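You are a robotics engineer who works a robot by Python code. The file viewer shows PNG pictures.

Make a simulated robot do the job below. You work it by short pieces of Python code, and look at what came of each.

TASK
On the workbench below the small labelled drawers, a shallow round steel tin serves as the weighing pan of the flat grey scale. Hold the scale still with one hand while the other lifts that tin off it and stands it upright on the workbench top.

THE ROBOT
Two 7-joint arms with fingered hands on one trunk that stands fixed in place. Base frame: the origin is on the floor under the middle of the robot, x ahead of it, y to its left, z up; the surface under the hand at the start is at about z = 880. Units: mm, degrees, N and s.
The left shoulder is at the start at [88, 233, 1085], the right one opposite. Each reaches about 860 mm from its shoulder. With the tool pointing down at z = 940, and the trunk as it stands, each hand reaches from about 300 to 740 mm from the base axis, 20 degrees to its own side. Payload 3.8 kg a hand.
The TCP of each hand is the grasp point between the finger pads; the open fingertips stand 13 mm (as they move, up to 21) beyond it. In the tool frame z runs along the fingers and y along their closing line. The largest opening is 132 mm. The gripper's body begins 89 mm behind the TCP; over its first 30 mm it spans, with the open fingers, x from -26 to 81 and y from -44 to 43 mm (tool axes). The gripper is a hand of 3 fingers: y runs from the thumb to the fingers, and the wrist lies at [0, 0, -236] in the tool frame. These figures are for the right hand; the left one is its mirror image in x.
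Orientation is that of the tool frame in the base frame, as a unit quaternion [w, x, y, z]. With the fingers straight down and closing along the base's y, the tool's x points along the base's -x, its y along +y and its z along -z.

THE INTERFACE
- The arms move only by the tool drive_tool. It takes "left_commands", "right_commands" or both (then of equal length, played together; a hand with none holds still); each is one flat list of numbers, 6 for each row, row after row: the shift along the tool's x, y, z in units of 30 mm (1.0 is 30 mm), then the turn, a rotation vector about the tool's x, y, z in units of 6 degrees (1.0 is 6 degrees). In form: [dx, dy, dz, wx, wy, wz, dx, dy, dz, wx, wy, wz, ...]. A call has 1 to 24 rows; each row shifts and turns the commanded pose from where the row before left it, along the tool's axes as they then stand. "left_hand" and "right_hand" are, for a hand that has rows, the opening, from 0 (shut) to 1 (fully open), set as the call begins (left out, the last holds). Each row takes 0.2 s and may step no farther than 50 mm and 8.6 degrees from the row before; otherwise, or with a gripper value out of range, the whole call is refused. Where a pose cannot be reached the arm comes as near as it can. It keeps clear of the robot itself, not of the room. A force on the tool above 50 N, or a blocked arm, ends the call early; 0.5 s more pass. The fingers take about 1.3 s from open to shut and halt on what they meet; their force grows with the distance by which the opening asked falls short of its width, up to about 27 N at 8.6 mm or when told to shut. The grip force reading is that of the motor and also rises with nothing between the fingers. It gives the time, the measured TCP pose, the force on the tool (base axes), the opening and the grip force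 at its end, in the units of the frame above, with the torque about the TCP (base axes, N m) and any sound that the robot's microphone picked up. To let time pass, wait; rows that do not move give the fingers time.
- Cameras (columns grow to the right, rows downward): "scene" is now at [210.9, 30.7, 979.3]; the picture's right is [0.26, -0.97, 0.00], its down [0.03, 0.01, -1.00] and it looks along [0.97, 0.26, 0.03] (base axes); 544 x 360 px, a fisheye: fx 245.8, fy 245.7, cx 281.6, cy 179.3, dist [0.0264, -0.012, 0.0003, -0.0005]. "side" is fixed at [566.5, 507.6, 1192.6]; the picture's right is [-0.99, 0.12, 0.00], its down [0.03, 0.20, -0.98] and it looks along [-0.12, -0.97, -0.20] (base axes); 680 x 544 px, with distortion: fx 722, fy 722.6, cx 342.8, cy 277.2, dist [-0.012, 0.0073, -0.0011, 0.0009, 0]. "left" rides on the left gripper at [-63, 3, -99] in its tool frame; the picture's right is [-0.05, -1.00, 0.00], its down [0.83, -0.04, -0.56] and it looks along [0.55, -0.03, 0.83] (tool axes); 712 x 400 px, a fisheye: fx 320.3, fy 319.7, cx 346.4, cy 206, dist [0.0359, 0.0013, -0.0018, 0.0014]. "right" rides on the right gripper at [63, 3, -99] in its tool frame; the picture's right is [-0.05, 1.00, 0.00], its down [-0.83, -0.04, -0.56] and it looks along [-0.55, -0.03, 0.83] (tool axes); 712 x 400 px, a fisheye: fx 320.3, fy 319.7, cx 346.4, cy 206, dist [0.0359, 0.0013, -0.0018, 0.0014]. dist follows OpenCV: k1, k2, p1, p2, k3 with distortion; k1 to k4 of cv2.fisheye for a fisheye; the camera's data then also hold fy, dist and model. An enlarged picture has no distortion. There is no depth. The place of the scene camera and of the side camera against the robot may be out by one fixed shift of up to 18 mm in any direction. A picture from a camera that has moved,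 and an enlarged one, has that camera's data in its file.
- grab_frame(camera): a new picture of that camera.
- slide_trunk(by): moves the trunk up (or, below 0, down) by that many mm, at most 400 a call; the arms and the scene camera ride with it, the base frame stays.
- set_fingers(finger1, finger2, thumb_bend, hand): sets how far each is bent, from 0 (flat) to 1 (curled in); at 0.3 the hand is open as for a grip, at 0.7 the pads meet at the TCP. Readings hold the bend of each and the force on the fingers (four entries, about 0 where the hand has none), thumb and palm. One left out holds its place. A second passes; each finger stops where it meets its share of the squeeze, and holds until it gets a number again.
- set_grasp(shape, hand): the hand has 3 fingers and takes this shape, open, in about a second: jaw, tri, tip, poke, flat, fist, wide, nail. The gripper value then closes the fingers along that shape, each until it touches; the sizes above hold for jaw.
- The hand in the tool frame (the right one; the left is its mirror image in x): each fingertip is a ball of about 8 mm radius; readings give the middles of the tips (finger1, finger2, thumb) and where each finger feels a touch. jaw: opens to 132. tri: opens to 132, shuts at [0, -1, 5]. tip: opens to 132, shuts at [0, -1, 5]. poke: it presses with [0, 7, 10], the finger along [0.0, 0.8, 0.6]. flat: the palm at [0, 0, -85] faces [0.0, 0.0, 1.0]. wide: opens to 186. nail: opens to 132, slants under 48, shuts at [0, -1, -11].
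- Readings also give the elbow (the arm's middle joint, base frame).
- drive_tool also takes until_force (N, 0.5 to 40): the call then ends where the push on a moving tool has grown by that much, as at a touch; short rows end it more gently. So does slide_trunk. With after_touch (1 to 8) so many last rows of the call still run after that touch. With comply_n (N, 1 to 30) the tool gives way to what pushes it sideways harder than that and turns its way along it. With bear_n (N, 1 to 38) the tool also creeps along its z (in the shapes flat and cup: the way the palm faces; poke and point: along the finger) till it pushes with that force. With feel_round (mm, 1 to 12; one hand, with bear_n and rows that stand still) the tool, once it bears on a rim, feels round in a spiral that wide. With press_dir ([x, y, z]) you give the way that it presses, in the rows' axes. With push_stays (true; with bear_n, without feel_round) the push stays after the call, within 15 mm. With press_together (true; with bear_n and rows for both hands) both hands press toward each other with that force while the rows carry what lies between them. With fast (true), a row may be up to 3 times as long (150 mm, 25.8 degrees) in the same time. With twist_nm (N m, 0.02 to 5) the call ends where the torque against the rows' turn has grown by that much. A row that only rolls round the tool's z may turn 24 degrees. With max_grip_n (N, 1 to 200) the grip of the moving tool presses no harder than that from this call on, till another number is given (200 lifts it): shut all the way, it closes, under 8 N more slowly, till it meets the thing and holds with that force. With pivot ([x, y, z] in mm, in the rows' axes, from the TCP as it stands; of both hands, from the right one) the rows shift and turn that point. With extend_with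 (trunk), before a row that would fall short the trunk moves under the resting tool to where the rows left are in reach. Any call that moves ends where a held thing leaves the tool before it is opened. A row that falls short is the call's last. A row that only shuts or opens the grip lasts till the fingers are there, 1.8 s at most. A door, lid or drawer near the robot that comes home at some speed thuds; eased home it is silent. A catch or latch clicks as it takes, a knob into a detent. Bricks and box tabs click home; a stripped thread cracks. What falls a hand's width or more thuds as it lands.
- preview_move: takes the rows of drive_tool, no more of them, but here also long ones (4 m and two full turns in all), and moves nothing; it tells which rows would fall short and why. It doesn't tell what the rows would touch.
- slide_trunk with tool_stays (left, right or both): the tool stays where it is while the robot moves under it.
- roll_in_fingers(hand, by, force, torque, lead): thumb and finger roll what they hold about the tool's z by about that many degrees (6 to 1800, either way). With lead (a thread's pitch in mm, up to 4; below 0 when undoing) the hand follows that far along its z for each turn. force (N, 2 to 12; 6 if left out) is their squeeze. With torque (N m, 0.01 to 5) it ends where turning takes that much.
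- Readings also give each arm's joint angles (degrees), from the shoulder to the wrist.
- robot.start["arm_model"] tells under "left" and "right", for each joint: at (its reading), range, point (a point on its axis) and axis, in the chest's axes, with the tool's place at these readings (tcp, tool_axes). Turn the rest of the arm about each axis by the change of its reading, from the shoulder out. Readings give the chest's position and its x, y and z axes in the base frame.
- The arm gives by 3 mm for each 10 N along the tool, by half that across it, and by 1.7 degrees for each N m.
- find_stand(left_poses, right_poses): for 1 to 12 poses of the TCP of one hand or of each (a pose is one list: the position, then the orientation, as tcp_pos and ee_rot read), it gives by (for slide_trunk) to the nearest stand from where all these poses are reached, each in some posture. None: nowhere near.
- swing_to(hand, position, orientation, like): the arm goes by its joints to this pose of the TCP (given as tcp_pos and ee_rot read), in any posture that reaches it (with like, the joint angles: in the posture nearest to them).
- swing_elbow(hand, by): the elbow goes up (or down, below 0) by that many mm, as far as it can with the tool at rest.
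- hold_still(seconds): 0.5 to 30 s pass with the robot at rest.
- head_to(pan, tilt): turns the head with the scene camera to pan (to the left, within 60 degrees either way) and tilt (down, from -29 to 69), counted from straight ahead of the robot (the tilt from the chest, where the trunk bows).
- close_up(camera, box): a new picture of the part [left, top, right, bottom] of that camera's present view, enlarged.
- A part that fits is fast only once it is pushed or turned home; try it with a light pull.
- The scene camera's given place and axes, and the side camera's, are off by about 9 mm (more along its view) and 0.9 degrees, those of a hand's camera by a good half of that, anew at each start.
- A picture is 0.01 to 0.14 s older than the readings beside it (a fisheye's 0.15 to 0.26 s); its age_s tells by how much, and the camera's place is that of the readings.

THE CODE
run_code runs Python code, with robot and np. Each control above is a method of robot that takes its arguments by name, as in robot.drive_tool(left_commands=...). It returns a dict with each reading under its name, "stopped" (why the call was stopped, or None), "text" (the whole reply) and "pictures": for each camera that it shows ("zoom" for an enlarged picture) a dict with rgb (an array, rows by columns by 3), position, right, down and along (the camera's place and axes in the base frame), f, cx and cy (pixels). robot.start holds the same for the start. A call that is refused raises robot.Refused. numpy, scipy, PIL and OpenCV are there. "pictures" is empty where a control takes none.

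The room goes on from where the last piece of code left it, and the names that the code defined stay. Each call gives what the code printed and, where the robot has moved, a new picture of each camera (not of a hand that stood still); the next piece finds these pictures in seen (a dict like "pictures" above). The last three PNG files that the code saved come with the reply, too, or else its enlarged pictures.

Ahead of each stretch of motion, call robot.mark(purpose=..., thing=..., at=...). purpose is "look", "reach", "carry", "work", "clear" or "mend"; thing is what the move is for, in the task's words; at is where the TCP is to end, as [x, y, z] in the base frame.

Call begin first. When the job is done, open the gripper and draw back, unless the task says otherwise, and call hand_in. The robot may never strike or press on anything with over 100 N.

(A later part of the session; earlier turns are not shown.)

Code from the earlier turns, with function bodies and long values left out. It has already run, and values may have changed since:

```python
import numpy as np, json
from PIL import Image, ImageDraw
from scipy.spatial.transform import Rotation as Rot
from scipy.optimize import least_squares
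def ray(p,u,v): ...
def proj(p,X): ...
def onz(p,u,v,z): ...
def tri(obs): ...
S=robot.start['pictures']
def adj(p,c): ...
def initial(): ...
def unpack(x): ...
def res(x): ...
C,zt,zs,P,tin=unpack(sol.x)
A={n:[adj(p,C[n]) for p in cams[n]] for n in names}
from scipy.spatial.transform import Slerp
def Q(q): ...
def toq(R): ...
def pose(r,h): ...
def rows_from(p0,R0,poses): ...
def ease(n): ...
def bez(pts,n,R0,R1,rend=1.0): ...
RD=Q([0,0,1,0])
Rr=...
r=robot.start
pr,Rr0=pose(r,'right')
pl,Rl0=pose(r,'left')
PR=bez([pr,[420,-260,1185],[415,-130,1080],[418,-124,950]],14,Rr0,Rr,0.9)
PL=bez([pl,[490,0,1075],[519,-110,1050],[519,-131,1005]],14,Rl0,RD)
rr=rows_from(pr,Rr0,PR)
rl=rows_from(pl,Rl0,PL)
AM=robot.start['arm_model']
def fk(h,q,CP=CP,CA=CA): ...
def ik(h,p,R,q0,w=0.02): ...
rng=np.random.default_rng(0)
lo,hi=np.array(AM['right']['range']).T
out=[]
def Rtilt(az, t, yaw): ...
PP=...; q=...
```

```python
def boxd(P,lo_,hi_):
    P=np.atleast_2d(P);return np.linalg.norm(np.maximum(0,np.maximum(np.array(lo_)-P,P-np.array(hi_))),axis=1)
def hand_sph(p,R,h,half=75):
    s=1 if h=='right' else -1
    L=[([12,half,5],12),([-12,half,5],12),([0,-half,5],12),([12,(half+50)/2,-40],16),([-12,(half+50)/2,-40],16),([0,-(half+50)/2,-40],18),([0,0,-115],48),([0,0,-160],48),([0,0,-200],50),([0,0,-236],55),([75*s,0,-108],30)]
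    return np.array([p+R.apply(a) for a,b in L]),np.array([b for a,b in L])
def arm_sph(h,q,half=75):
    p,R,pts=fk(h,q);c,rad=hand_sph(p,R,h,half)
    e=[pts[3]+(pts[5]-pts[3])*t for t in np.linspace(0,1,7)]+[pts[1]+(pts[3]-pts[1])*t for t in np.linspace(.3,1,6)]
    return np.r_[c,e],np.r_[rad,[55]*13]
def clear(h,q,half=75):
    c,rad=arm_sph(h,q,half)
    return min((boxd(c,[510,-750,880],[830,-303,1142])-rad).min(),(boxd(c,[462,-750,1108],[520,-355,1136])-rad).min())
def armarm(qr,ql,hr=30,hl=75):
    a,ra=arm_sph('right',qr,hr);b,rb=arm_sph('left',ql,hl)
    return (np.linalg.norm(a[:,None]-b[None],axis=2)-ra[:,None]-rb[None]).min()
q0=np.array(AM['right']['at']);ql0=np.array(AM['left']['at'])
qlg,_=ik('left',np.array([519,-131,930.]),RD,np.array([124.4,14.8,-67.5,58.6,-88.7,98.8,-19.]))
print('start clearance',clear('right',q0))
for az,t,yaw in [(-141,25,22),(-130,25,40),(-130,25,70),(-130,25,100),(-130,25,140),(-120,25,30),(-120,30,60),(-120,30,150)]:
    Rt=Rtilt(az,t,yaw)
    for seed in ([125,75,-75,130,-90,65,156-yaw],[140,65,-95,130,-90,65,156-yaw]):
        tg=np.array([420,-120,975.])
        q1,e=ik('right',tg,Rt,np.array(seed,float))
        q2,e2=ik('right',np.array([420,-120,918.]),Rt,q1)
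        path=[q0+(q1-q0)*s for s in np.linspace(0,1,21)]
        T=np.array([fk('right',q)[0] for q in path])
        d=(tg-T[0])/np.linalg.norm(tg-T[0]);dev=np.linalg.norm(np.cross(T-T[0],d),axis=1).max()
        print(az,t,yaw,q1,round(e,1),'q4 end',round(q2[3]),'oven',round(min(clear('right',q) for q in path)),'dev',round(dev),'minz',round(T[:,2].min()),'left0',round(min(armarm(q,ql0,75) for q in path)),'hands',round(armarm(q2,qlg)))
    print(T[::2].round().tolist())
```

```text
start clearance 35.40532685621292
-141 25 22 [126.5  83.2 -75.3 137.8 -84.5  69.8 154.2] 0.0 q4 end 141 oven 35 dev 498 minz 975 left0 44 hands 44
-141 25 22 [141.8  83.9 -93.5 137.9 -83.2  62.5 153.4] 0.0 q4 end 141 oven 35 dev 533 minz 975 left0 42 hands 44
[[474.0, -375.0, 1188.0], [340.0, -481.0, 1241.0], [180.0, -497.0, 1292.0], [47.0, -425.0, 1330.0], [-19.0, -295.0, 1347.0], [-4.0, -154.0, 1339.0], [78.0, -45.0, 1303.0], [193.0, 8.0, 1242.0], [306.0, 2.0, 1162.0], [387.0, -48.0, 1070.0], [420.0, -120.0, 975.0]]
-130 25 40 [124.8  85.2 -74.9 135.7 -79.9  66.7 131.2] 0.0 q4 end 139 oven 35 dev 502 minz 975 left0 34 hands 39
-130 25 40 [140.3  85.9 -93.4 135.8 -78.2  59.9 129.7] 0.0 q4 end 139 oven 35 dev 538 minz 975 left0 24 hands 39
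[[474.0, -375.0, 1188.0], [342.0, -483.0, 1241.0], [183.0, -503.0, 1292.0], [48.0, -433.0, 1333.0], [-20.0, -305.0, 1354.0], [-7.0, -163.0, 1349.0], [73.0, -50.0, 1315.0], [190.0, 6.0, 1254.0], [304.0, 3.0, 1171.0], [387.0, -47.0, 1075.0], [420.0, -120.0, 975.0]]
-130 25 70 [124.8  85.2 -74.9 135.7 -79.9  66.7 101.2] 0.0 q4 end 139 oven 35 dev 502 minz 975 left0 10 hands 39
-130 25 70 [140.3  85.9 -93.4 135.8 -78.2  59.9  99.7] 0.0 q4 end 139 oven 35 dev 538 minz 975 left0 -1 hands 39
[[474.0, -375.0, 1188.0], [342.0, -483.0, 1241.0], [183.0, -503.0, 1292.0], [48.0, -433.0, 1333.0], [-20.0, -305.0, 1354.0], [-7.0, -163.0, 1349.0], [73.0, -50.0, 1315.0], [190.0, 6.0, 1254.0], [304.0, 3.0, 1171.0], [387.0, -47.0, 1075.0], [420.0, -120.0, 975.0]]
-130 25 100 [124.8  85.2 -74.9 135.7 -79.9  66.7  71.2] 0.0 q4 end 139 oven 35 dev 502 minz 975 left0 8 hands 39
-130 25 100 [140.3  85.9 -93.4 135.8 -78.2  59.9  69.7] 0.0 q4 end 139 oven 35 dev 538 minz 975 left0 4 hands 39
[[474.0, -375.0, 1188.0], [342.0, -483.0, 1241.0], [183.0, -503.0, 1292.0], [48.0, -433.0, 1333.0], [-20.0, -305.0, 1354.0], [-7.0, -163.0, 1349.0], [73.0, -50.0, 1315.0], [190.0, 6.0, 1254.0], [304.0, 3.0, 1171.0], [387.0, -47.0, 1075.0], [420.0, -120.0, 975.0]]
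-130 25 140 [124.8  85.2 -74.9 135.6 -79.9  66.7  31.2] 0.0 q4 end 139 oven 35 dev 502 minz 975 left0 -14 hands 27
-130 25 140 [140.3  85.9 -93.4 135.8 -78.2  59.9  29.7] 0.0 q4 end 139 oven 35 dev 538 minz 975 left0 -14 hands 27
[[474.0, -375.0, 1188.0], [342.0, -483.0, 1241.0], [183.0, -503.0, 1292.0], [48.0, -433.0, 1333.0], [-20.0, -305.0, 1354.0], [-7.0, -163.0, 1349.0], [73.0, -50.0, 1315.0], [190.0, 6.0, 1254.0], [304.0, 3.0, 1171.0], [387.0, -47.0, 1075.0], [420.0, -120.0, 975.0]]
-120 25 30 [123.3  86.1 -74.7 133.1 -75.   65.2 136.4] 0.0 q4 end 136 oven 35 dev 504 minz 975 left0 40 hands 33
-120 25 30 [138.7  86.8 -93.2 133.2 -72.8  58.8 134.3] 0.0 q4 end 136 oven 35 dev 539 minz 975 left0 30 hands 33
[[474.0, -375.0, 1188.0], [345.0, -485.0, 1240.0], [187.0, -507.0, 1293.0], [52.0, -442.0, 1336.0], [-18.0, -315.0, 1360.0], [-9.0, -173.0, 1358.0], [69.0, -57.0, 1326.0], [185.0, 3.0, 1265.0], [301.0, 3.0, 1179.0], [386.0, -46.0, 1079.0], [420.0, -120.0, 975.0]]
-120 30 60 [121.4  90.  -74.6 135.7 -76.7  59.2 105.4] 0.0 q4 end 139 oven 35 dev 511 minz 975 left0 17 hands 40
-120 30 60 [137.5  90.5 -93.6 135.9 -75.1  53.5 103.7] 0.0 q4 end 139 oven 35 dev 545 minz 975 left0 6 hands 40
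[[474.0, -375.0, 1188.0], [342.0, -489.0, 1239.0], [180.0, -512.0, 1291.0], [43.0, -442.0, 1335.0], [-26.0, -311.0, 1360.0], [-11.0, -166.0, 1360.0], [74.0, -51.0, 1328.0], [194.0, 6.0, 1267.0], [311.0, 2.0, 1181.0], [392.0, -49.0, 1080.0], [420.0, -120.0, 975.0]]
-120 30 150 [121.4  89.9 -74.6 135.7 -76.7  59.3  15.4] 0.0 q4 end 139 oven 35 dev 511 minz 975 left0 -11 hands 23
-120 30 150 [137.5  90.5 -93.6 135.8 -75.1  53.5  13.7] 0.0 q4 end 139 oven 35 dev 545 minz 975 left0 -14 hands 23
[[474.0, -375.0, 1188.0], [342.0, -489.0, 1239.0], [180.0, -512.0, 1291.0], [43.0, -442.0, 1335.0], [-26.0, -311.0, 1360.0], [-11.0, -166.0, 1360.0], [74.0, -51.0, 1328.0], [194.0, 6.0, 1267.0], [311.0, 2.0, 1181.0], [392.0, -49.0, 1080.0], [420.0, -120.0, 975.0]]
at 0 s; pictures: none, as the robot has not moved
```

```python
print('flipped-wrist swings')
for az,t,yaw in [(-141,25,22),(-110,33,40),(-100,45,50),(-170,35,0)]:
    Rt=Rtilt(az,t,yaw);tg=np.array([420,-130,975.])
    for seed in ([125,75,-75,130,90,-65,-25],[90,65,-35,130,90,-95,-25],[-10,135,50,130,95,-50,-30]):
        q1,e=ik('right',tg,Rt,np.array(seed,float))
        path=[q0+(q1-q0)*s for s in np.linspace(0,1,21)]
        T=np.array([fk('right',q)[0] for q in path])
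        d=(tg-T[0])/np.linalg.norm(tg-T[0]);dev=np.linalg.norm(np.cross(T-T[0],d),axis=1).max()
        print(az,t,yaw,q1,round(e,1),'oven',round(min(clear('right',q) for q in path)),'dev',round(dev))
print('rows')
for cy in (-125,-140):
  for az,t in [(-105,30),(-105,36),(-98,33),(-112,36),(-105,42)]:
    yaw=az+145;Rt=Rtilt(az,t,yaw);tgt=np.array([420,cy,914.])
    PP=bez([pr,[400,-300,1195],[405,-170,1090],tgt],16,Rr0,Rt,0.9)
    PLL=bez([pl,[490,0,1075],[519,-131,1060],[519,-131,930]],16,Rl0,RD)
    q=q0.copy();em=0;oc=99
    for p,R in PP:
        q,e=ik('right',p,R,q);em=max(em,e);oc=min(oc,clear('right',q,50))
    tx=robot.preview_move(right_commands=rows_from(pr,Rr0,PP),left_commands=rows_from(pl,Rl0,PLL))['text']
    print(cy,az,t,q,round(em,1),'elbow',fk('right',q)[2][3],'oven',round(oc),'arms',round(armarm(q,qlg,10)));print('   ',[l for l in tx.split('\n') if 'fingertips' not in l])
```

```text
flipped-wrist swings
-141 25 22 [125.6  85.4 -74.7 138.1  96.1 -69.7 -27.7] 0.0 oven 35 dev 666
-141 25 22 [ 90.7  70.  -30.5 136.8  90.3 -95.2 -26.3] 0.0 oven 22 dev 518
-141 25 22 [-10.3 136.3  56.  130.3 108.7 -51.1 -37.2] 0.0 oven -16 dev 603
-110 33 40 [116.   93.7 -72.  133.  111.4 -56.2 -64.5] 0.0 oven 35 dev 625
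-110 33 40 [ 73.6  71.  -15.2 131.1  99.2 -86.2 -55.8] 0.0 oven 6 dev 424
-110 33 40 [-21.7 127.3  60.8 125.1 124.1 -46.1 -75.4] 0.0 oven -13 dev 575
-100 45 50 [106.5  98.9 -70.6 130.3 127.1 -45.6 -93.4] 0.0 oven 35 dev 581
-100 45 50 [ 59.3  61.2   0.2 128.1 101.5 -87.  -73.2] 0.0 oven -12 dev 318
-100 45 50 [ -32.   122.    64.   122.5  139.4  -40.7 -104.5] 0.0 oven -19 dev 564
-170 35 0 [  93.1   57.2  -31.7  144.    74.4 -115.     3.4] 7.7 oven 16 dev 529
-170 35 0 [  93.    57.2  -31.7  144.    74.4 -115.     3.4] 7.7 oven 16 dev 528
-170 35 0 [ -5.1 143.7  55.1 140.5  85.7 -55.7  10.8] 0.0 oven -12 dev 642
rows
-125 -105 30 [158.4 -23.  134.4 131.9  96.6  99.4 -20.4] 0.0 elbow [ 260.9   20.6 1192.4] oven 23 arms 32
    ['every row is in reach']
-125 -105 36 [151.1 -23.  128.6 133.3 101.1 108.7 -24.1] 0.0 elbow [ 280.9   14.6 1166.6] oven 22 arms 40
    ['every row is in reach']
-125 -98 33 [151.4 -23.  128.  129.5  96.6 107.9 -27.4] 0.0 elbow [ 280.2   14.8 1168. ] oven 21 arms 30
    ['every row is in reach']
-125 -112 36 [155.3 -23.  132.8 136.6 103.6 104.  -19.3] 0.0 elbow [ 269.9   18.3 1181.1] oven 23 arms 46
    ['every row is in reach']
-125 -105 42 [149.  -19.2 129.9 134.  103.3 112.4 -28.5] 0.0 elbow [ 298.4   -0.7 1167.8] oven 21 arms 40
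    ['every row is in reach']
-140 -105 30 [153.3 -23.  128.4 132.   96.5 103.6 -22.6] 0.0 elbow [ 275.2   16.3 1175.5] oven 23 arms 39
    ['every row is in reach']
-140 -105 36 [148.8 -20.9 126.1 133.   99.7 110.  -26.6] 0.0 elbow [ 293.8    4.7 1164. ] oven 22 arms 42
    ['every row is in reach']
-140 -98 33 [149.6 -20.7 126.2 129.3  95.2 108.5 -29.9] 0.0 elbow [ 292.1    4.9 1167.9] oven 22 arms 38
    ['every row is in reach']
-140 -112 36 [149.5 -23.  126.2 136.5 103.4 109.  -21. ] 0.0 elbow [ 285.    13.  1160.8] oven 23 arms 47
    ['every row is in reach']
-140 -105 42 [148.3 -15.9 129.3 133.5 101.  111.9 -31.3] 0.0 elbow [ 310.2  -14.2 1173.6] oven 21 arms 36
    ['every row is in reach']
at 0 s; pictures: scene, side
```

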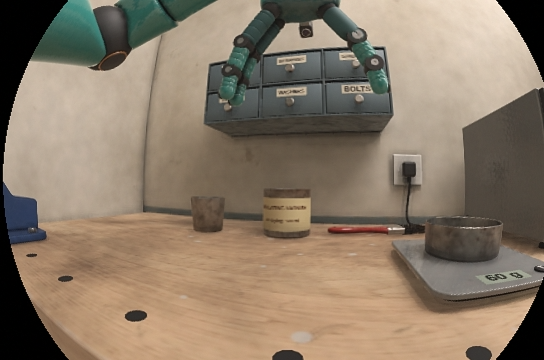

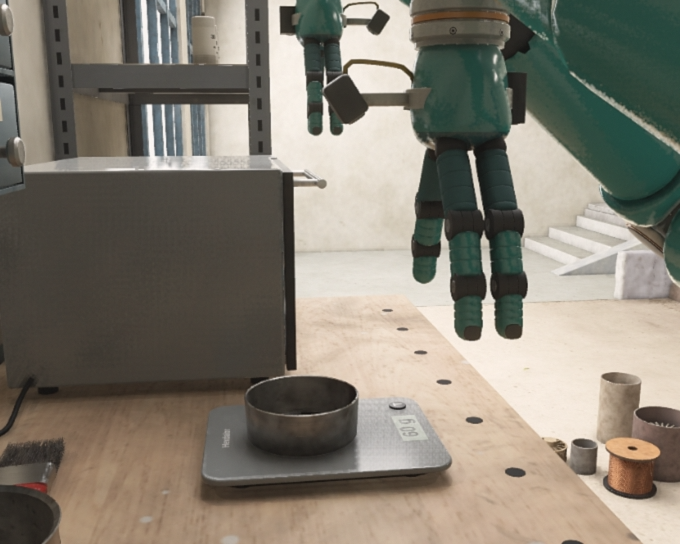

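```python
def bez2(pts,n,R0,R1,r0=0.0,r1=1.0):
    base=bez(pts,n,R0,R0);sl=Slerp([0,1],Rot.concatenate([R0,R1]))
    return [(p,sl(float(np.clip((e-r0)/(r1-r0),0,1)))) for (p,_),e in zip(base,ease(n))]
Rh=Rtilt(-106,36,39)
tips=Rh.apply([[12,8,5],[-12,8,5],[0,-9,4]]);print(tips)
mid=(tips[0]+tips[2])/2
touch=np.array([421,-128,zs+8])-mid
hover=touch+[0,0,14];print(touch,hover)
PP=bez2([pr,[385,-320,1195],[412,-150,1100],hover],14,Rr0,Rh,0.10,0.92)
q=q0.copy()
for p,R in PP:
    q,e=ik('right',p,R,q);print(p,round(e,1),'oven',round(clear('right',q,65)),'left',round(armarm(q,ql0,40)))
rr=rows_from(pr,Rr0,PP);M=np.reshape(rr,(-1,6));print(np.linalg.norm(M[:,:3],axis=1).max()*30,np.linalg.norm(M[:,3:],axis=1).max()*6)
pv=robot.preview_move(right_commands=rr);print(pv['text'])
q=q0.copy();oc=99
for p,R in PP:
    q,e=ik('right',p,R,q);oc=min(oc,clear('right',q,65))
if 'every row is in reach' in pv['text'] and oc>25:
    robot.mark(purpose='reach',thing='flat grey scale',at=[float(v) for v in hover])
    r=robot.drive_tool(right_commands=rr,right_hand=0.0);print(r['text'])
```

```text
[[-13.3   2.5  -7.1]
 [  4.3  13.9   4.4]
 [  6.6  -3.8  -6.3]]
[ 424.3 -127.3  916.4] [ 424.3 -127.3  930.4]
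[ 461.4 -366.2 1188.1] 0.0 oven 35 left 126
[ 446.3 -350.4 1185.8] 0.0 oven 35 left 112
[ 432.5 -328.4 1179.2] 0.0 oven 32 left 101
[ 421.9 -302.1 1167.6] 0.0 oven 27 left 92
[ 415.1 -273.6 1151. ] 0.0 oven 27 left 88
[ 411.6 -245.  1130.2] 0.0 oven 47 left 85
[ 410.7 -217.8 1105.9] 0.0 oven 65 left 85
[ 411.7 -193.2 1078.9] 0.0 oven 75 left 83
[ 413.8 -172.3 1050.2] 0.0 oven 83 left 82
[ 416.4 -155.6 1021.1] 0.0 oven 91 left 77
[ 419.  -143.2  993.1] 0.0 oven 80 left 71
[ 421.3 -134.9  967.7] 0.0 oven 66 left 64
[ 423.1 -129.9  946.3] 0.0 oven 65 left 63
[ 424.3 -127.3  930.4] 0.0 oven 66 left 63
36.534326667159085 5.815643728709756
every row is in reach
right fingertips at the last pose, as now bent (base frame): [[367.0, -79.0, 946.0], [384.0, -68.0, 958.0], [474.0, -174.0, 903.0]]
t: 3.3
left_tcp_pos: [433.4, 71.1, 1082.8]
left_ee_rot: [0.002, 0.0, 1.0, 0.0]
left_contact_force: [0.1, -0.7, -0.9]
left_wrist_torque: [-0.02, -0.03, -0.03]
left_width: 131.9
left_finger_force: 0.0
left_shape: jaw
left_bend: [0.3, 0.3, 0.3]
left_finger forces: [0.0, 0.0, 0.0, 0.0, 0.0, 0.1]
left_fingertips: [[-12.3, 74.0, 5.1], [11.8, 74.2, 5.3], [0.3, -75.4, 4.0]]
left_joint angles: [126.1, 50.7, -51.9, 99.1, -68.7, 115.3, -5.5]
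left_elbow: [380.0, 330.0, 1182.1]
right_tcp_pos: [423.7, -126.1, 931.5]
right_ee_rot: [0.179, -0.318, 0.896, 0.254]
right_contact_force: [0.3, 0.3, 0.3]
right_wrist_torque: [0.01, -0.03, -0.01]
right_width: 50.1
right_finger_force: 0.0
right_shape: jaw
right_bend: [0.57, 0.57, 0.53]
right_finger forces: [0.1, 0.1, 0.1, 0.0, 0.1, 0.0]
right_fingertips: [[11.5, 30.5, 5.0], [-12.0, 29.9, 4.8], [-0.3, -37.3, 4.0]]
right_joint angles: [158.9, -17.9, 134.0, 132.2, 96.3, 102.6, -22.9]
right_elbow: [275.3, 0.8, 1211.0]
right joints allow a turn about the tool's z of: [190.0, -150.0]
trunk travel left (down, up): [-375.0, 107.0]
chest position: [41.5, -0.2, 1072.4]
chest axes: [[0.8917, 0.0, -0.4527], [0.0, 1.0, 0.0001], [0.4527, -0.0001, 0.8917]]
head pan, tilt: [14.8, -1.5]
at 4 s; pictures: scene, right, side
```

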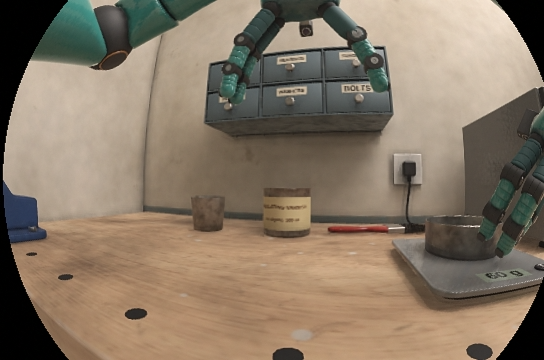

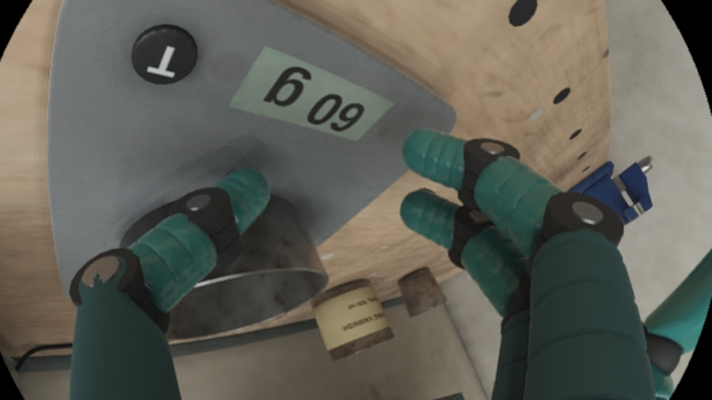

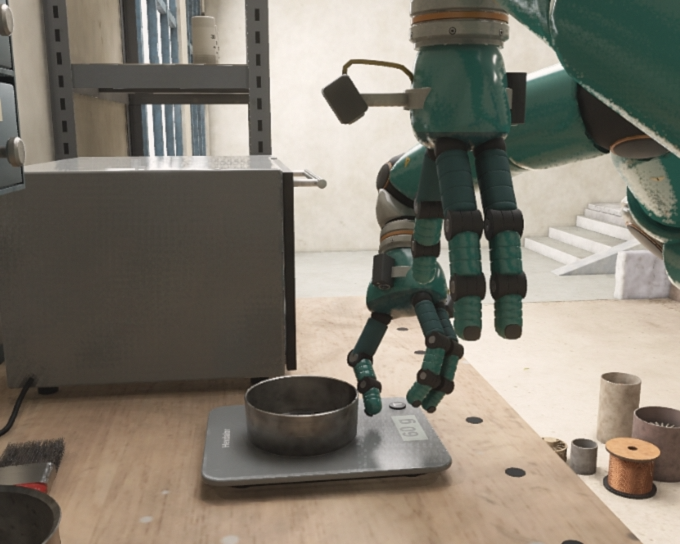

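```python
print(r['stopped'])
g=robot.grab_frame(camera='right');print(g['text'])
p_,R_=pose(r,'right');print(p_+R_.apply(r['right_fingertips']))
za=robot.close_up(camera='side',box=[300,320,480,464])
zb=robot.close_up(camera='right',box=[100,0,500,330])
print({k:v for k,v in seen['right'].items() if k!='rgb'})
```

```text
None
taken
[[ 395.9 -108.4  932.3]
 [ 413.5  -97.6  943.6]
 [ 449.2 -148.6  915.7]]
{'position': array([ 360.1, -209.6,  982.5]), 'right': array([-0.6,  0.7,  0.4]), 'down': array([0.6, 0.1, 0.8]), 'along': array([ 0.6,  0.7, -0.4]), 'f': 320.3, 'cx': 346.4, 'cy': 206.0, 'fy': 319.7, 'dist': array([ 0.,  0., -0.,  0.]), 'model': 'fisheye', 'age_s': 0.208}
at 5 s; pictures: 034_zoom.png, 035_zoom.png
```

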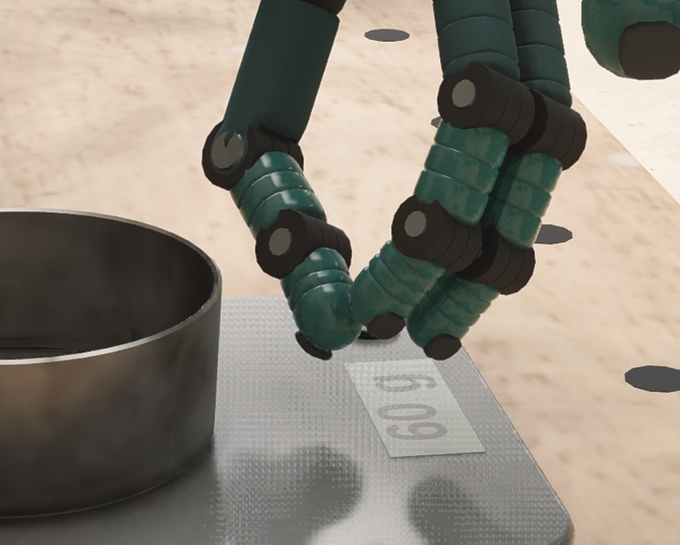

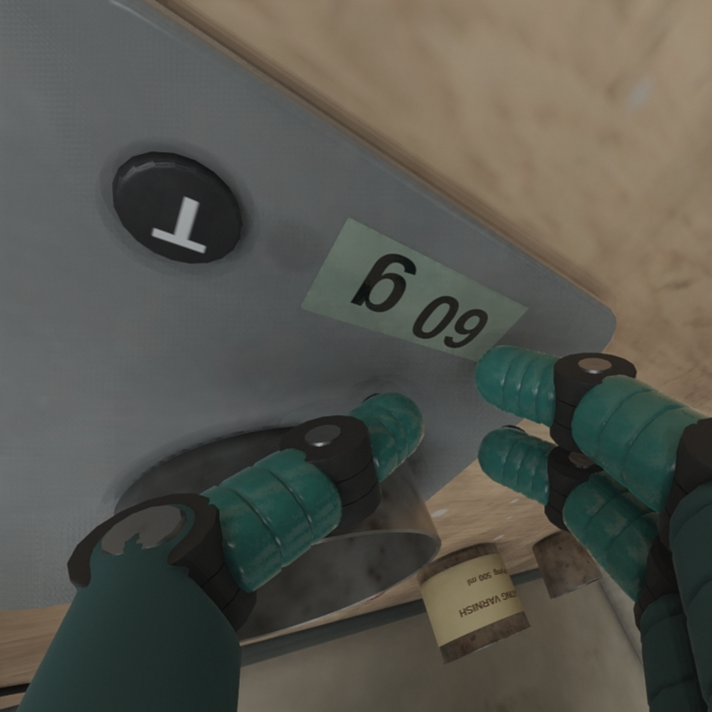

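```python
p_,R_=pose(r,'right')
dn=[float(v) for v in R_.inv().apply([0,0,-1])]
robot.mark(purpose='work',thing='flat grey scale',at=[float(v) for v in touch])
r=robot.drive_tool(right_commands=[0.0]*6*10,bear_n=6,press_dir=dn,push_stays=True);print(r['text'])
p_,R_=pose(r,'right');print(p_+R_.apply(r['right_fingertips']))
za=robot.close_up(camera='side',box=[190,320,480,510])
```

```text
t: 6.9
left_tcp_pos: [431.4, 71.1, 1081.9]
left_ee_rot: [0.001, 0.0, 1.0, 0.0]
left_contact_force: [1.0, 0.6, -0.1]
left_mean force: [-0.06, 0.11, -0.09]
left_wrist_torque: [-0.04, 0.04, 0.03]
left_width: 131.9
left_finger_force: 0.1
left_shape: jaw
left_bend: [0.3, 0.3, 0.3]
left_finger forces: [0.0, 0.0, 0.0, 0.0, 0.0, 0.1]
left_fingertips: [[-12.3, 74.0, 5.1], [11.8, 74.2, 5.3], [0.3, -75.4, 4.0]]
left_joint angles: [126.0, 50.7, -52.0, 99.1, -68.7, 115.3, -5.5]
left_elbow: [380.0, 330.0, 1182.1]
right_tcp_pos: [423.8, -125.8, 917.1]
right_ee_rot: [0.179, -0.318, 0.896, 0.254]
right_contact_force: [-0.4, -0.1, 8.1]
right_mean force: [-0.06, -0.03, 1.64]
right_still pressing with: 6
right_wrist_torque: [0.03, 0.05, -0.01]
right_width: 0.1
right_finger_force: 26.8
right_shape: jaw
right_bend: [0.74, 0.73, 0.74]
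right_finger forces: [0.0, 0.0, 0.1, 0.0, 0.0, 0.0]
right_fingertips: [[12.3, 0.1, 3.0], [-12.2, -0.4, 2.5], [0.7, -2.3, 0.5]]
right_joint angles: [156.9, -18.2, 135.1, 132.5, 98.5, 102.0, -24.2]
right_elbow: [281.2, 4.6, 1197.1]
right joints allow a turn about the tool's z of: [190.0, -140.0]
trunk travel left (down, up): [-375.0, 107.0]
chest position: [41.4, 0.1, 1072.5]
chest axes: [[0.8918, -0.0001, -0.4524], [0.0, 1.0, -0.0002], [0.4524, 0.0001, 0.8918]]
head pan, tilt: [14.8, -1.5]
[[ 415.2 -129.9  908.8]
 [ 433.4 -118.8  920.8]
 [ 424.9 -127.4  915.6]]
at 7 s; pictures: scene, right, side, 037_zoom.png
```

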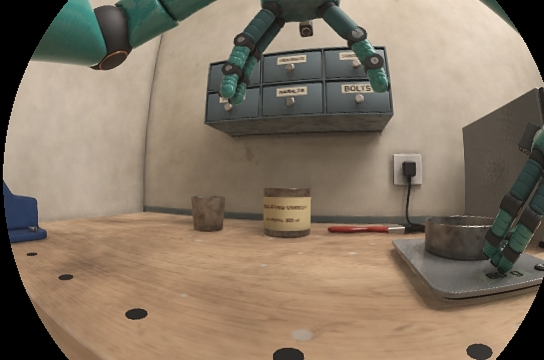

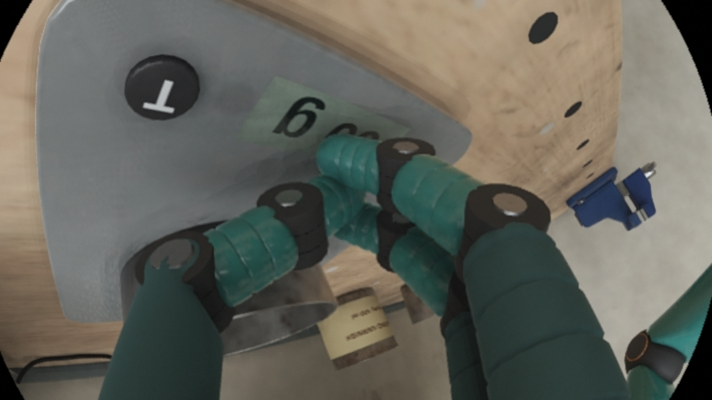

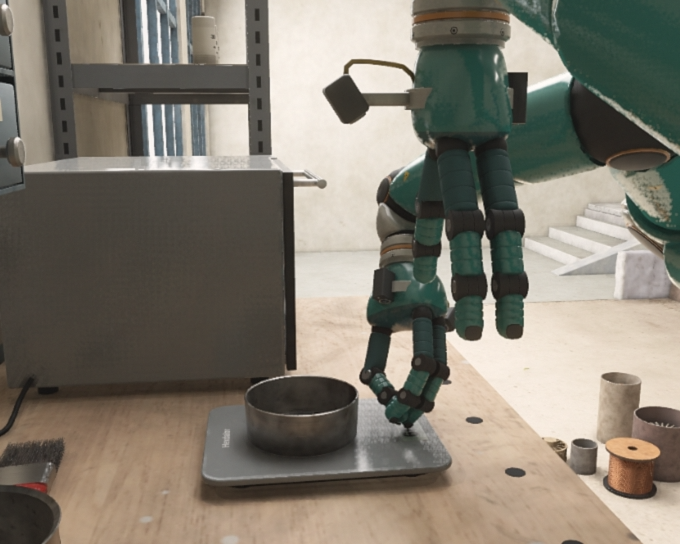

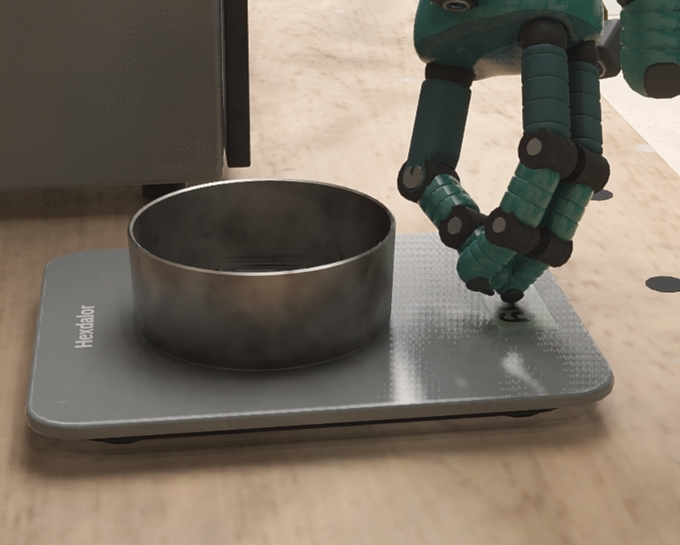

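```python
pl,Rl0=pose(r,'left');pl=np.array([432.8,71.1,1082.0])
hovL=np.array([519.,-131.5,985.])
PL=bez2([pl,[505,10,1078],[521,-130,1075],hovL],10,Rl0,RD)
qr=np.array(r['right_joint angles']);q=np.array(r['left_joint angles'])
for p,R in PL+[(np.array([519,-131.5,924.]),RD)]:
    q,e=ik('left',p,R,q);print(p,round(e,1),round(armarm(qr,q,10)))
rl=rows_from(pl,Rl0,PL)
pv=robot.preview_move(left_commands=rl+[0,0,2.0,0,0,0]);print(pv['text'])
if 'every row is in reach' in pv['text']:
    robot.mark(purpose='reach',thing='shallow round steel tin',at=[519.,-131.5,924.])
    r=robot.drive_tool(left_commands=rl,left_hand=1.0);print(r['text'])
```

```text
[ 444.6   59.9 1081.3] 0.0 72
[ 459.5   42.  1080.2] 0.0 79
[ 474.8   17.9 1078.2] 0.0 84
[ 488.8  -10.9 1074.7] 0.0 87
[ 500.5  -42.3 1068.5] 0.0 72
[ 509.4  -73.5 1058.5] 0.0 60
[ 515.4 -101.1 1043.1] 0.0 53
[ 518.4 -120.6 1022.5] 0.0 44
[ 519.2 -129.6 1001.1] 0.0 44
[ 519.  -131.5  985. ] 0.0 48
[ 519.  -131.5  924. ] 0.0 36
every row is in reach
left fingertips at the last pose, as now bent (base frame): [[532.0, -58.0, 920.0], [508.0, -58.0, 920.0], [520.0, -207.0, 921.0]]
t: 9.4
left_tcp_pos: [518.6, -131.8, 984.5]
left_ee_rot: [0.001, 0.0, 1.0, 0.0]
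left_contact_force: [-0.5, 0.5, -0.1]
left_wrist_torque: [0.0, -0.01, 0.0]
left_width: 131.9
left_finger_force: 0.1
left_shape: jaw
left_bend: [0.3, 0.3, 0.3]
left_finger forces: [0.1, 0.1, 0.0, 0.1, 0.0, 0.1]
left_fingertips: [[-12.3, 74.0, 5.1], [11.8, 74.2, 5.3], [0.3, -75.4, 4.0]]
left_joint angles: [136.3, 16.1, -79.2, 53.1, -72.8, 96.0, -22.8]
left_elbow: [378.1, 128.1, 1180.2]
right_tcp_pos: [423.9, -125.6, 917.1]
right_ee_rot: [0.179, -0.319, 0.896, 0.252]
right_contact_force: [-0.1, -0.2, 4.8]
right_still pressing with: 6
right_wrist_torque: [-0.01, 0.06, 0.01]
right_width: 0.1
right_finger_force: 26.1
right_shape: jaw
right_bend: [0.74, 0.73, 0.74]
right_finger forces: [0.0, 0.0, 0.1, 0.0, 0.0, 0.1]
right_fingertips: [[12.3, 0.1, 3.0], [-12.2, -0.4, 2.5], [-0.4, -0.1, 1.2]]
right_joint angles: [157.0, -18.3, 135.1, 132.5, 98.5, 102.0, -24.0]
right_elbow: [277.4, 5.0, 1199.8]
left joints allow a turn about the tool's z of: [150.0, -200.0]
trunk travel left (down, up): [-375.0, 107.0]
chest position: [41.6, -0.1, 1072.6]
chest axes: [[0.8918, 0.0, -0.4524], [0.0, 1.0, -0.0001], [0.4524, 0.0, 0.8918]]
head pan, tilt: [14.8, -1.5]
at 9 s; pictures: scene, left, side
```

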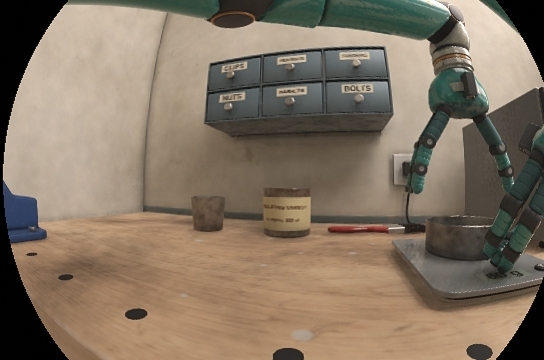

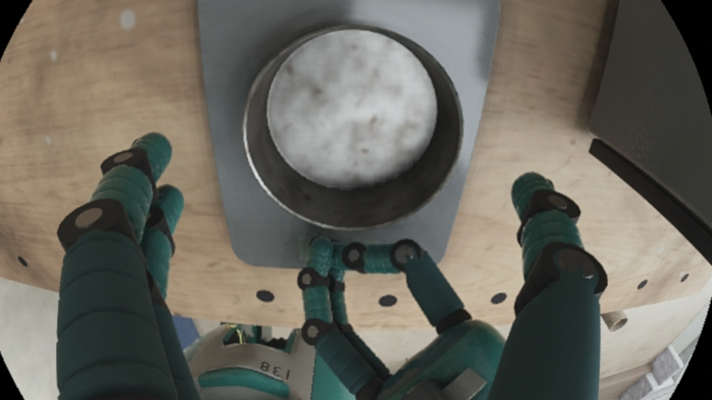

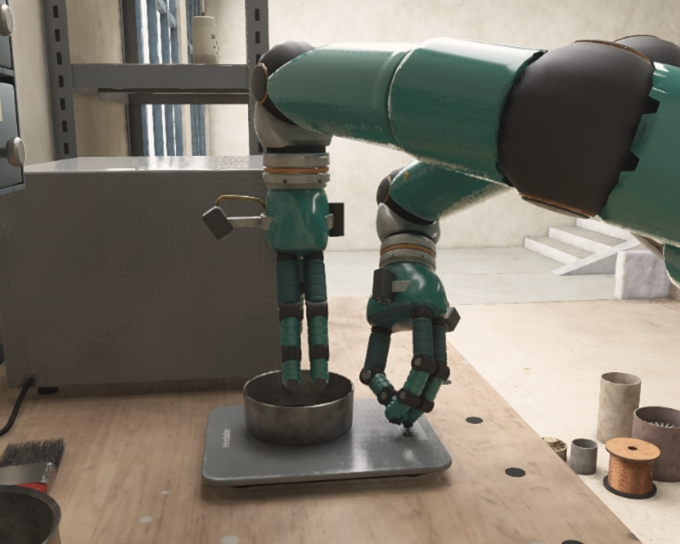

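```python
za=robot.close_up(camera='side',box=[180,340,480,520])
zb=robot.close_up(camera='left',box=[220,10,490,280])
Zl2=zb['pictures']['zoom'];print({k:v for k,v in Zl2.items() if k!='rgb'})
La=adj(seen['left'],C['left'])
for z in (938,941.6):
    pts=np.array([onz(La,u,v,z) for u,v in [(244,130),(262,182),(300,217),(355,230),(410,215),(447,180),(464,125),(445,72),(400,35),(350,25),(295,42),(258,80)]])
    s=least_squares(lambda c:np.hypot(pts[:,0]-c[0],pts[:,1]-c[1])-c[2],[519,-131,53]);print(z,s.x,s.fun)
for u,v in [(200,30),(215,170),(232,245),(270,267),(498,30),(470,170),(450,245)]: print(onz(La,u,v,901))
a=np.hstack([S['side']['rgb'][340:520,180:480],seen['side']['rgb'][340:520,180:480]])
Image.fromarray(a).resize((1500,450),Image.LANCZOS).save('cmp.png')
Image.fromarray(za['pictures']['zoom']['rgb']).save('a.png');Image.fromarray(Zl2['rgb']).save('b.png')
```

```text
{'position': array([ 581.1, -128.8, 1083. ]), 'right': array([ 0.1, -1. , -0. ]), 'down': array([-0.8, -0. ,  0.6]), 'along': array([-0.6, -0. , -0.8]), 'f': 702.1, 'cx': 330.1, 'cy': 529.0, 'age_s': 0.187}
938 [ 517.3 -135.8   55.1] [ 0.2 -0.7  0.2  0.4  0.1 -0.4  0.2 -0.4  0.   0.4  0.1 -0.2]
941.6 [ 518.8 -135.7   53.7] [ 0.2 -0.7  0.2  0.4  0.1 -0.4  0.2 -0.4  0.   0.4  0.1 -0.2]
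[570.4 -46.2 901. ]
[478.8 -44.7 901. ]
[411.9 -46.3 901. ]
[389.9 -75.1 901. ]
[ 579.  -215.4  901. ]
[ 486.7 -216.6  901. ]
[ 420.2 -217.9  901. ]
at 9 s; pictures: cmp.png, a.png, b.png
```

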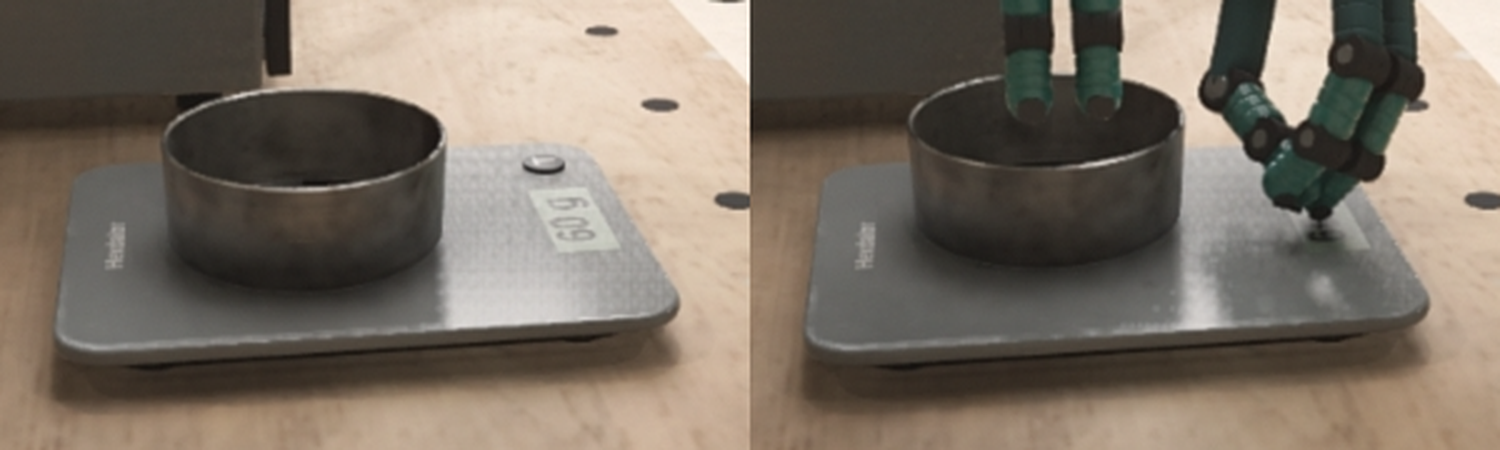

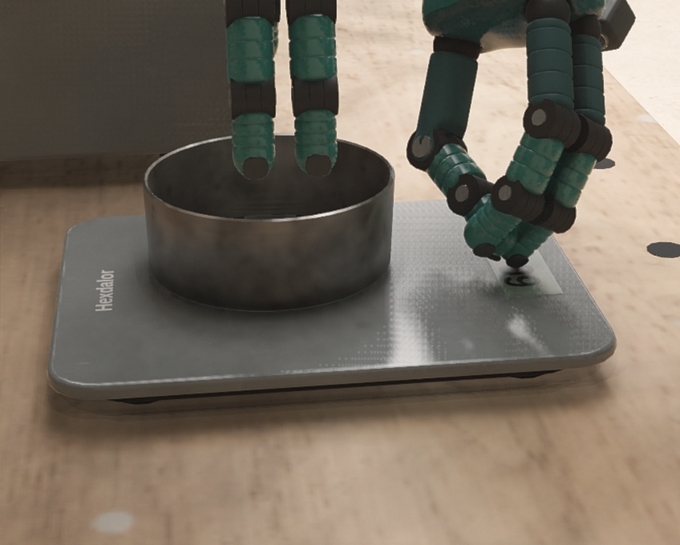

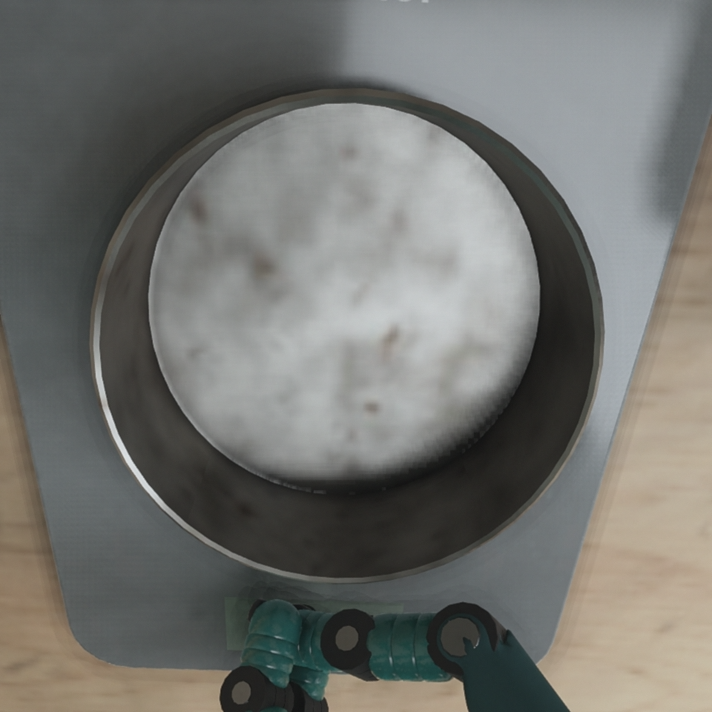

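```python
Zs2=adj(za['pictures']['zoom'],C['side']);Zl2a=adj(Zl2,C['left'])
sidepts=[(144,185),(157,162),(195,145),(275,135),(355,148),(384,161),(395,178),(380,198),(340,213),(270,219),(205,215),(162,202)]
leftpts=[(91,345),(108,250),(170,160),(260,100),(340,88),(440,105),(530,165),(590,255),(604,335),(580,440),(510,525),(420,572),(340,583),(240,562),(150,498),(105,420)]
def f(c):
    out=[]
    for p,pts in((Zs2,sidepts),(Zl2a,leftpts)):
        for u,v in pts:
            X=onz(p,u,v,c[2]);out.append(np.hypot(*(X[:2]-c[:2]))-c[3])
    return out
s=least_squares(f,[519,-135,941,53]);print(s.x,s.fun)
for p,pts in((Zs2,sidepts),(Zl2a,leftpts)):
  for z in (941.6,948):
    P_=np.array([onz(p,u,v,z) for u,v in pts]);s=least_squares(lambda c:np.hypot(P_[:,0]-c[0],P_[:,1]-c[1])-c[2],[519,-131,53]);print(z,s.x)
g1=robot.grab_frame(camera='side');g2=robot.grab_frame(camera='right');g3=robot.grab_frame(camera='scene')
def draw(p,c,scale=2,crop=None):
    im=Image.fromarray(p['rgb']).resize((p['rgb'].shape[1]*scale,p['rgb'].shape[0]*scale),Image.LANCZOS);d=ImageDraw.Draw(im)
    t=np.linspace(0,2*np.pi,60)
    for z in (c[2],c[2]-40):
        for u,v in proj(p,np.c_[c[0]+c[3]*np.cos(t),c[1]+c[3]*np.sin(t),0*t+z]):
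            u=(u+.5)*scale;v=(v+.5)*scale;d.ellipse([u-1,v-1,u+1,v+1],fill=(255,0,0))
    return im.crop([scale*a for a in crop]) if crop else im
draw(adj(g1['pictures']['side'],C['side']),tin,4,[200,340,460,500]).save('a.png')
a=draw(A['scene'][0],tin,5,[400,190,544,300]);b=draw(adj(g3['pictures']['scene'],C['scene']),tin,5,[400,190,544,300])
Image.fromarray(np.hstack([np.array(a),np.array(b)])).save('b.png')
Image.fromarray(g2['pictures']['right']['rgb']).save('c.png')
```

```text
[ 521.3 -134.9  947.3   51.9] [ 1.1  0.3  0.1 -0.5 -3.  -1.   0.6  1.2  0.5 -2.4 -1.1  0.3 -0.  -0.1
 -0.1  0.6  0.1 -0.1 -0.5 -0.   0.2  0.7  0.6  0.7  0.6  0.6  0.6  0.1]
941.6 [ 520.7 -150.2   52.8]
948 [ 521.8 -132.8   51.4]
941.6 [ 518.6 -135.3   54.3]
948 [ 521.2 -135.    51.9]
at 9 s; pictures: a.png, b.png, c.png
```

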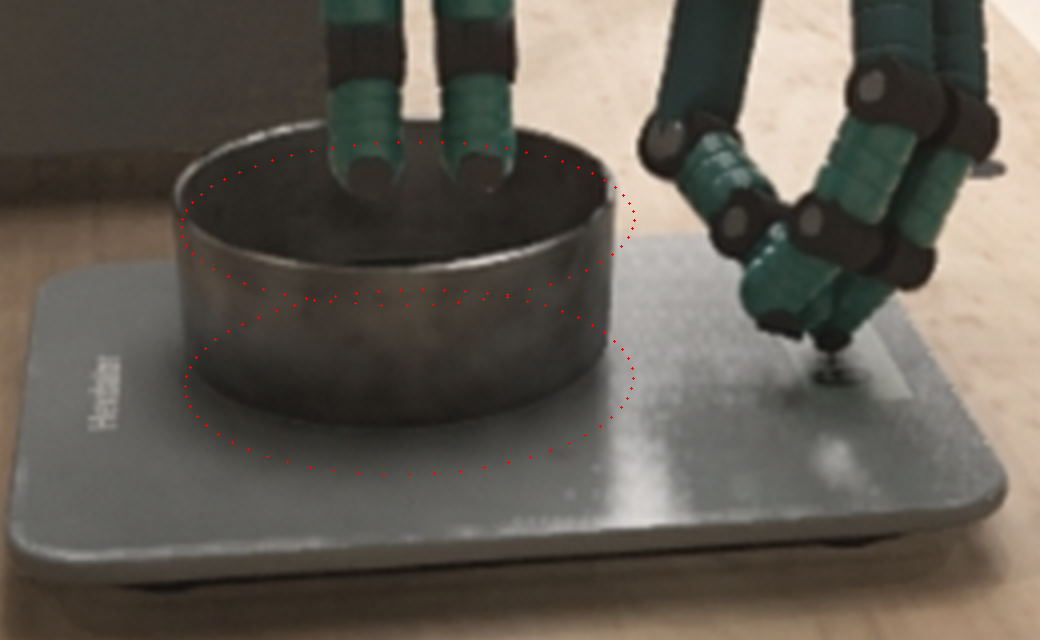

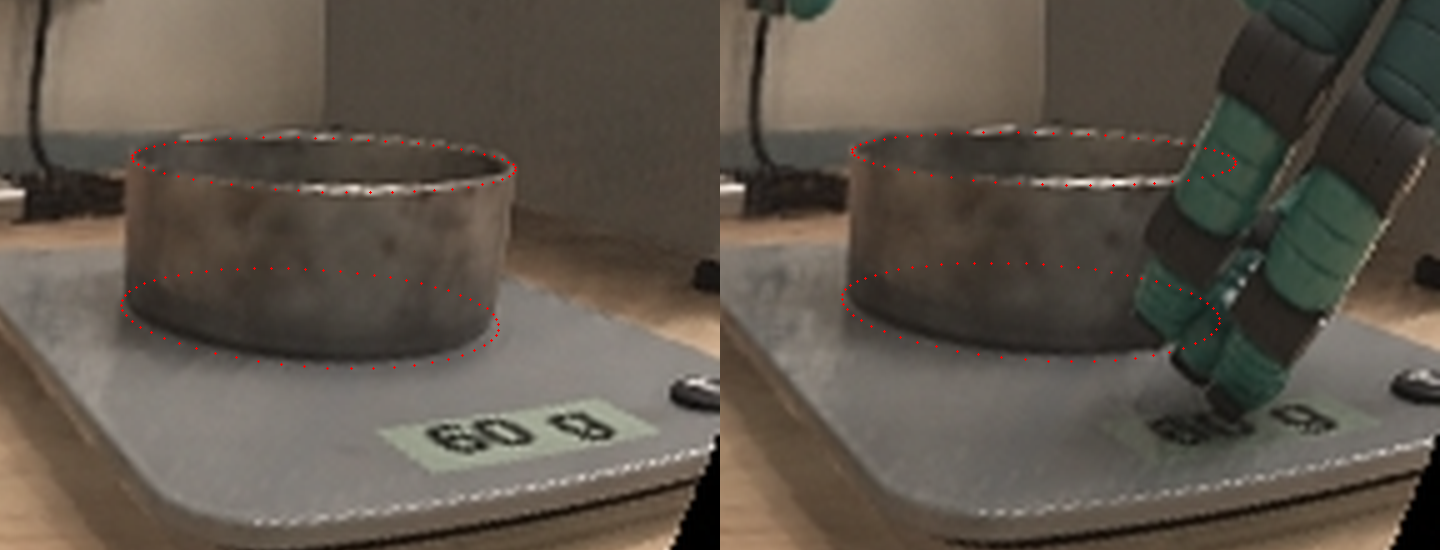

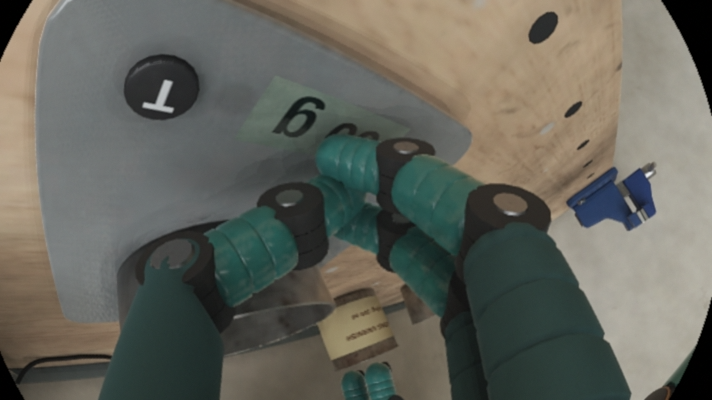

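```python
a=S['side']['rgb'].astype(float).mean(2);b=g1['pictures']['side']['rgb'].astype(float).mean(2)
for col in (265,300,335):
    print(col);print(a[368:460:1,col-1:col+2].mean(1).round().astype(int).tolist());print(b[368:460:1,col-1:col+2].mean(1).round().astype(int).tolist())
print(a[425,236:366].round().astype(int).tolist());print(b[425,236:366].round().astype(int).tolist())
d=np.clip(np.abs(a-b)*4,0,255).astype(np.uint8)[340:520,180:480]
Image.fromarray(d).resize((1200,720),Image.NEAREST).save('a.png')
print({k:v for k,v in g1['pictures']['side'].items() if k!='rgb'})
```

```text
265
[61, 63, 62, 62, 61, 61, 61, 61, 58, 33, 22, 44, 96, 105, 60, 45, 46, 47, 47, 45, 45, 44, 44, 44, 43, 43, 45, 44, 44, 44, 44, 44, 44, 44, 45, 44, 43, 43, 43, 42, 41, 41, 45, 70, 84, 65, 57, 58, 57, 56, 56, 55, 55, 57, 60, 60, 62, 63, 63, 63, 62, 62, 61, 61, 60, 59, 57, 55, 53, 50, 48, 45, 42, 40, 38, 36, 35, 34, 34, 33, 32, 29, 30, 33, 35, 37, 43, 48, 51, 52, 56, 59]
[58, 58, 57, 54, 72, 131, 128, 63, 40, 43, 43, 43, 42, 42, 41, 41, 40, 40, 39, 39, 39, 39, 39, 38, 38, 37, 37, 37, 37, 37, 36, 35, 34, 34, 36, 67, 98, 71, 59, 60, 60, 60, 59, 58, 59, 59, 61, 63, 63, 65, 64, 63, 62, 62, 61, 61, 59, 57, 54, 51, 49, 47, 44, 41, 38, 37, 35, 33, 32, 32, 31, 29, 28, 27, 31, 37, 40, 43, 46, 48, 50, 52, 54, 57, 61, 65, 68, 71, 74, 78, 81, 85]
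300
[190, 190, 190, 187, 184, 185, 186, 175, 105, 56, 56, 57, 58, 58, 58, 58, 59, 58, 57, 55, 55, 53, 52, 52, 53, 52, 51, 48, 48, 48, 47, 45, 43, 45, 45, 45, 46, 47, 47, 46, 43, 37, 40, 41, 39, 33, 72, 153, 140, 84, 74, 75, 73, 71, 68, 67, 69, 69, 71, 71, 69, 67, 66, 64, 64, 62, 59, 58, 58, 51, 47, 45, 43, 42, 41, 40, 38, 36, 35, 32, 31, 30, 31, 31, 31, 30, 29, 28, 32, 37, 39, 44]
[125, 93, 56, 50, 58, 59, 56, 53, 50, 50, 50, 51, 55, 59, 57, 53, 52, 50, 48, 47, 46, 45, 45, 45, 44, 43, 43, 42, 42, 44, 45, 44, 42, 42, 41, 44, 35, 24, 44, 78, 73, 69, 69, 69, 68, 66, 65, 65, 66, 67, 66, 64, 62, 60, 59, 59, 57, 56, 54, 53, 51, 50, 48, 46, 45, 43, 42, 40, 39, 38, 38, 36, 34, 34, 34, 31, 28, 26, 28, 37, 40, 44, 48, 51, 57, 61, 65, 68, 73, 76, 80, 82]
335
[209, 210, 209, 208, 207, 205, 202, 202, 207, 206, 148, 77, 39, 36, 38, 38, 37, 38, 38, 38, 38, 39, 38, 39, 39, 41, 40, 41, 42, 41, 41, 41, 41, 42, 41, 39, 38, 38, 37, 35, 31, 51, 111, 129, 89, 72, 70, 68, 65, 63, 64, 64, 63, 63, 63, 62, 60, 59, 58, 59, 60, 59, 60, 60, 62, 61, 59, 56, 53, 50, 48, 48, 47, 46, 44, 42, 41, 40, 39, 36, 33, 32, 35, 43, 48, 52, 56, 60, 64, 67, 70, 75]
[210, 210, 210, 212, 189, 108, 47, 37, 39, 38, 38, 38, 38, 38, 38, 38, 38, 37, 38, 38, 39, 39, 40, 39, 38, 38, 37, 37, 37, 36, 34, 37, 75, 122, 97, 65, 59, 59, 59, 59, 58, 59, 61, 61, 62, 62, 61, 60, 60, 59, 58, 58, 58, 57, 57, 57, 55, 53, 52, 50, 50, 47, 46, 45, 45, 45, 45, 43, 42, 39, 35, 38, 44, 46, 50, 54, 57, 61, 64, 67, 71, 74, 78, 82, 85, 88, 91, 95, 97, 99, 99, 101]
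[99, 98, 100, 101, 99, 97, 97, 96, 96, 94, 83, 73, 68, 67, 66, 65, 62, 62, 66, 67, 67, 66, 63, 59, 59, 59, 60, 61, 62, 63, 63, 64, 65, 67, 67, 67, 67, 66, 66, 67, 64, 59, 57, 56, 57, 59, 59, 60, 59, 60, 61, 60, 61, 61, 63, 64, 66, 65, 67, 66, 68, 66, 65, 67, 69, 70, 72, 71, 74, 74, 72, 73, 71, 69, 68, 65, 62, 62, 63, 64, 64, 64, 65, 67, 67, 68, 65, 64, 64, 63, 63, 62, 61, 59, 58, 59, 57, 56, 57, 59, 61, 63, 64, 66, 66, 66, 63, 61, 60, 58, 56, 54, 54, 56, 59, 61, 67, 71, 73, 73, 92, 147, 172, 173, 170, 175, 177, 174, 173, 174]
[96, 95, 94, 91, 89, 86, 84, 84, 82, 76, 64, 57, 54, 51, 50, 51, 52, 54, 51, 52, 53, 53, 53, 54, 54, 55, 56, 56, 58, 57, 55, 57, 57, 55, 56, 56, 56, 54, 54, 53, 54, 53, 53, 51, 52, 52, 52, 51, 51, 50, 47, 46, 47, 48, 48, 51, 52, 53, 54, 55, 56, 56, 57, 56, 57, 55, 56, 58, 58, 59, 59, 60, 59, 57, 54, 53, 52, 52, 51, 51, 51, 52, 54, 53, 55, 54, 56, 56, 57, 57, 58, 59, 60, 60, 57, 55, 57, 56, 55, 53, 53, 51, 49, 46, 45, 46, 47, 47, 50, 52, 55, 57, 59, 63, 61, 78, 147, 159, 161, 164, 162, 163, 166, 167, 162, 165, 163, 159, 158, 161]
{'position': array([ 566.5,  507.6, 1192.6]), 'right': array([-1. ,  0.1,  0. ]), 'down': array([ 0. ,  0.2, -1. ]), 'along': array([-0.1, -1. , -0.2]), 'f': 722.0, 'cx': 342.8, 'cy': 277.2, 'fy': 722.6, 'dist': array([-0.,  0., -0.,  0.,  0.]), 'model': 'radial', 'age_s': 0.122}
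at 9 s; pictures: a.png
```

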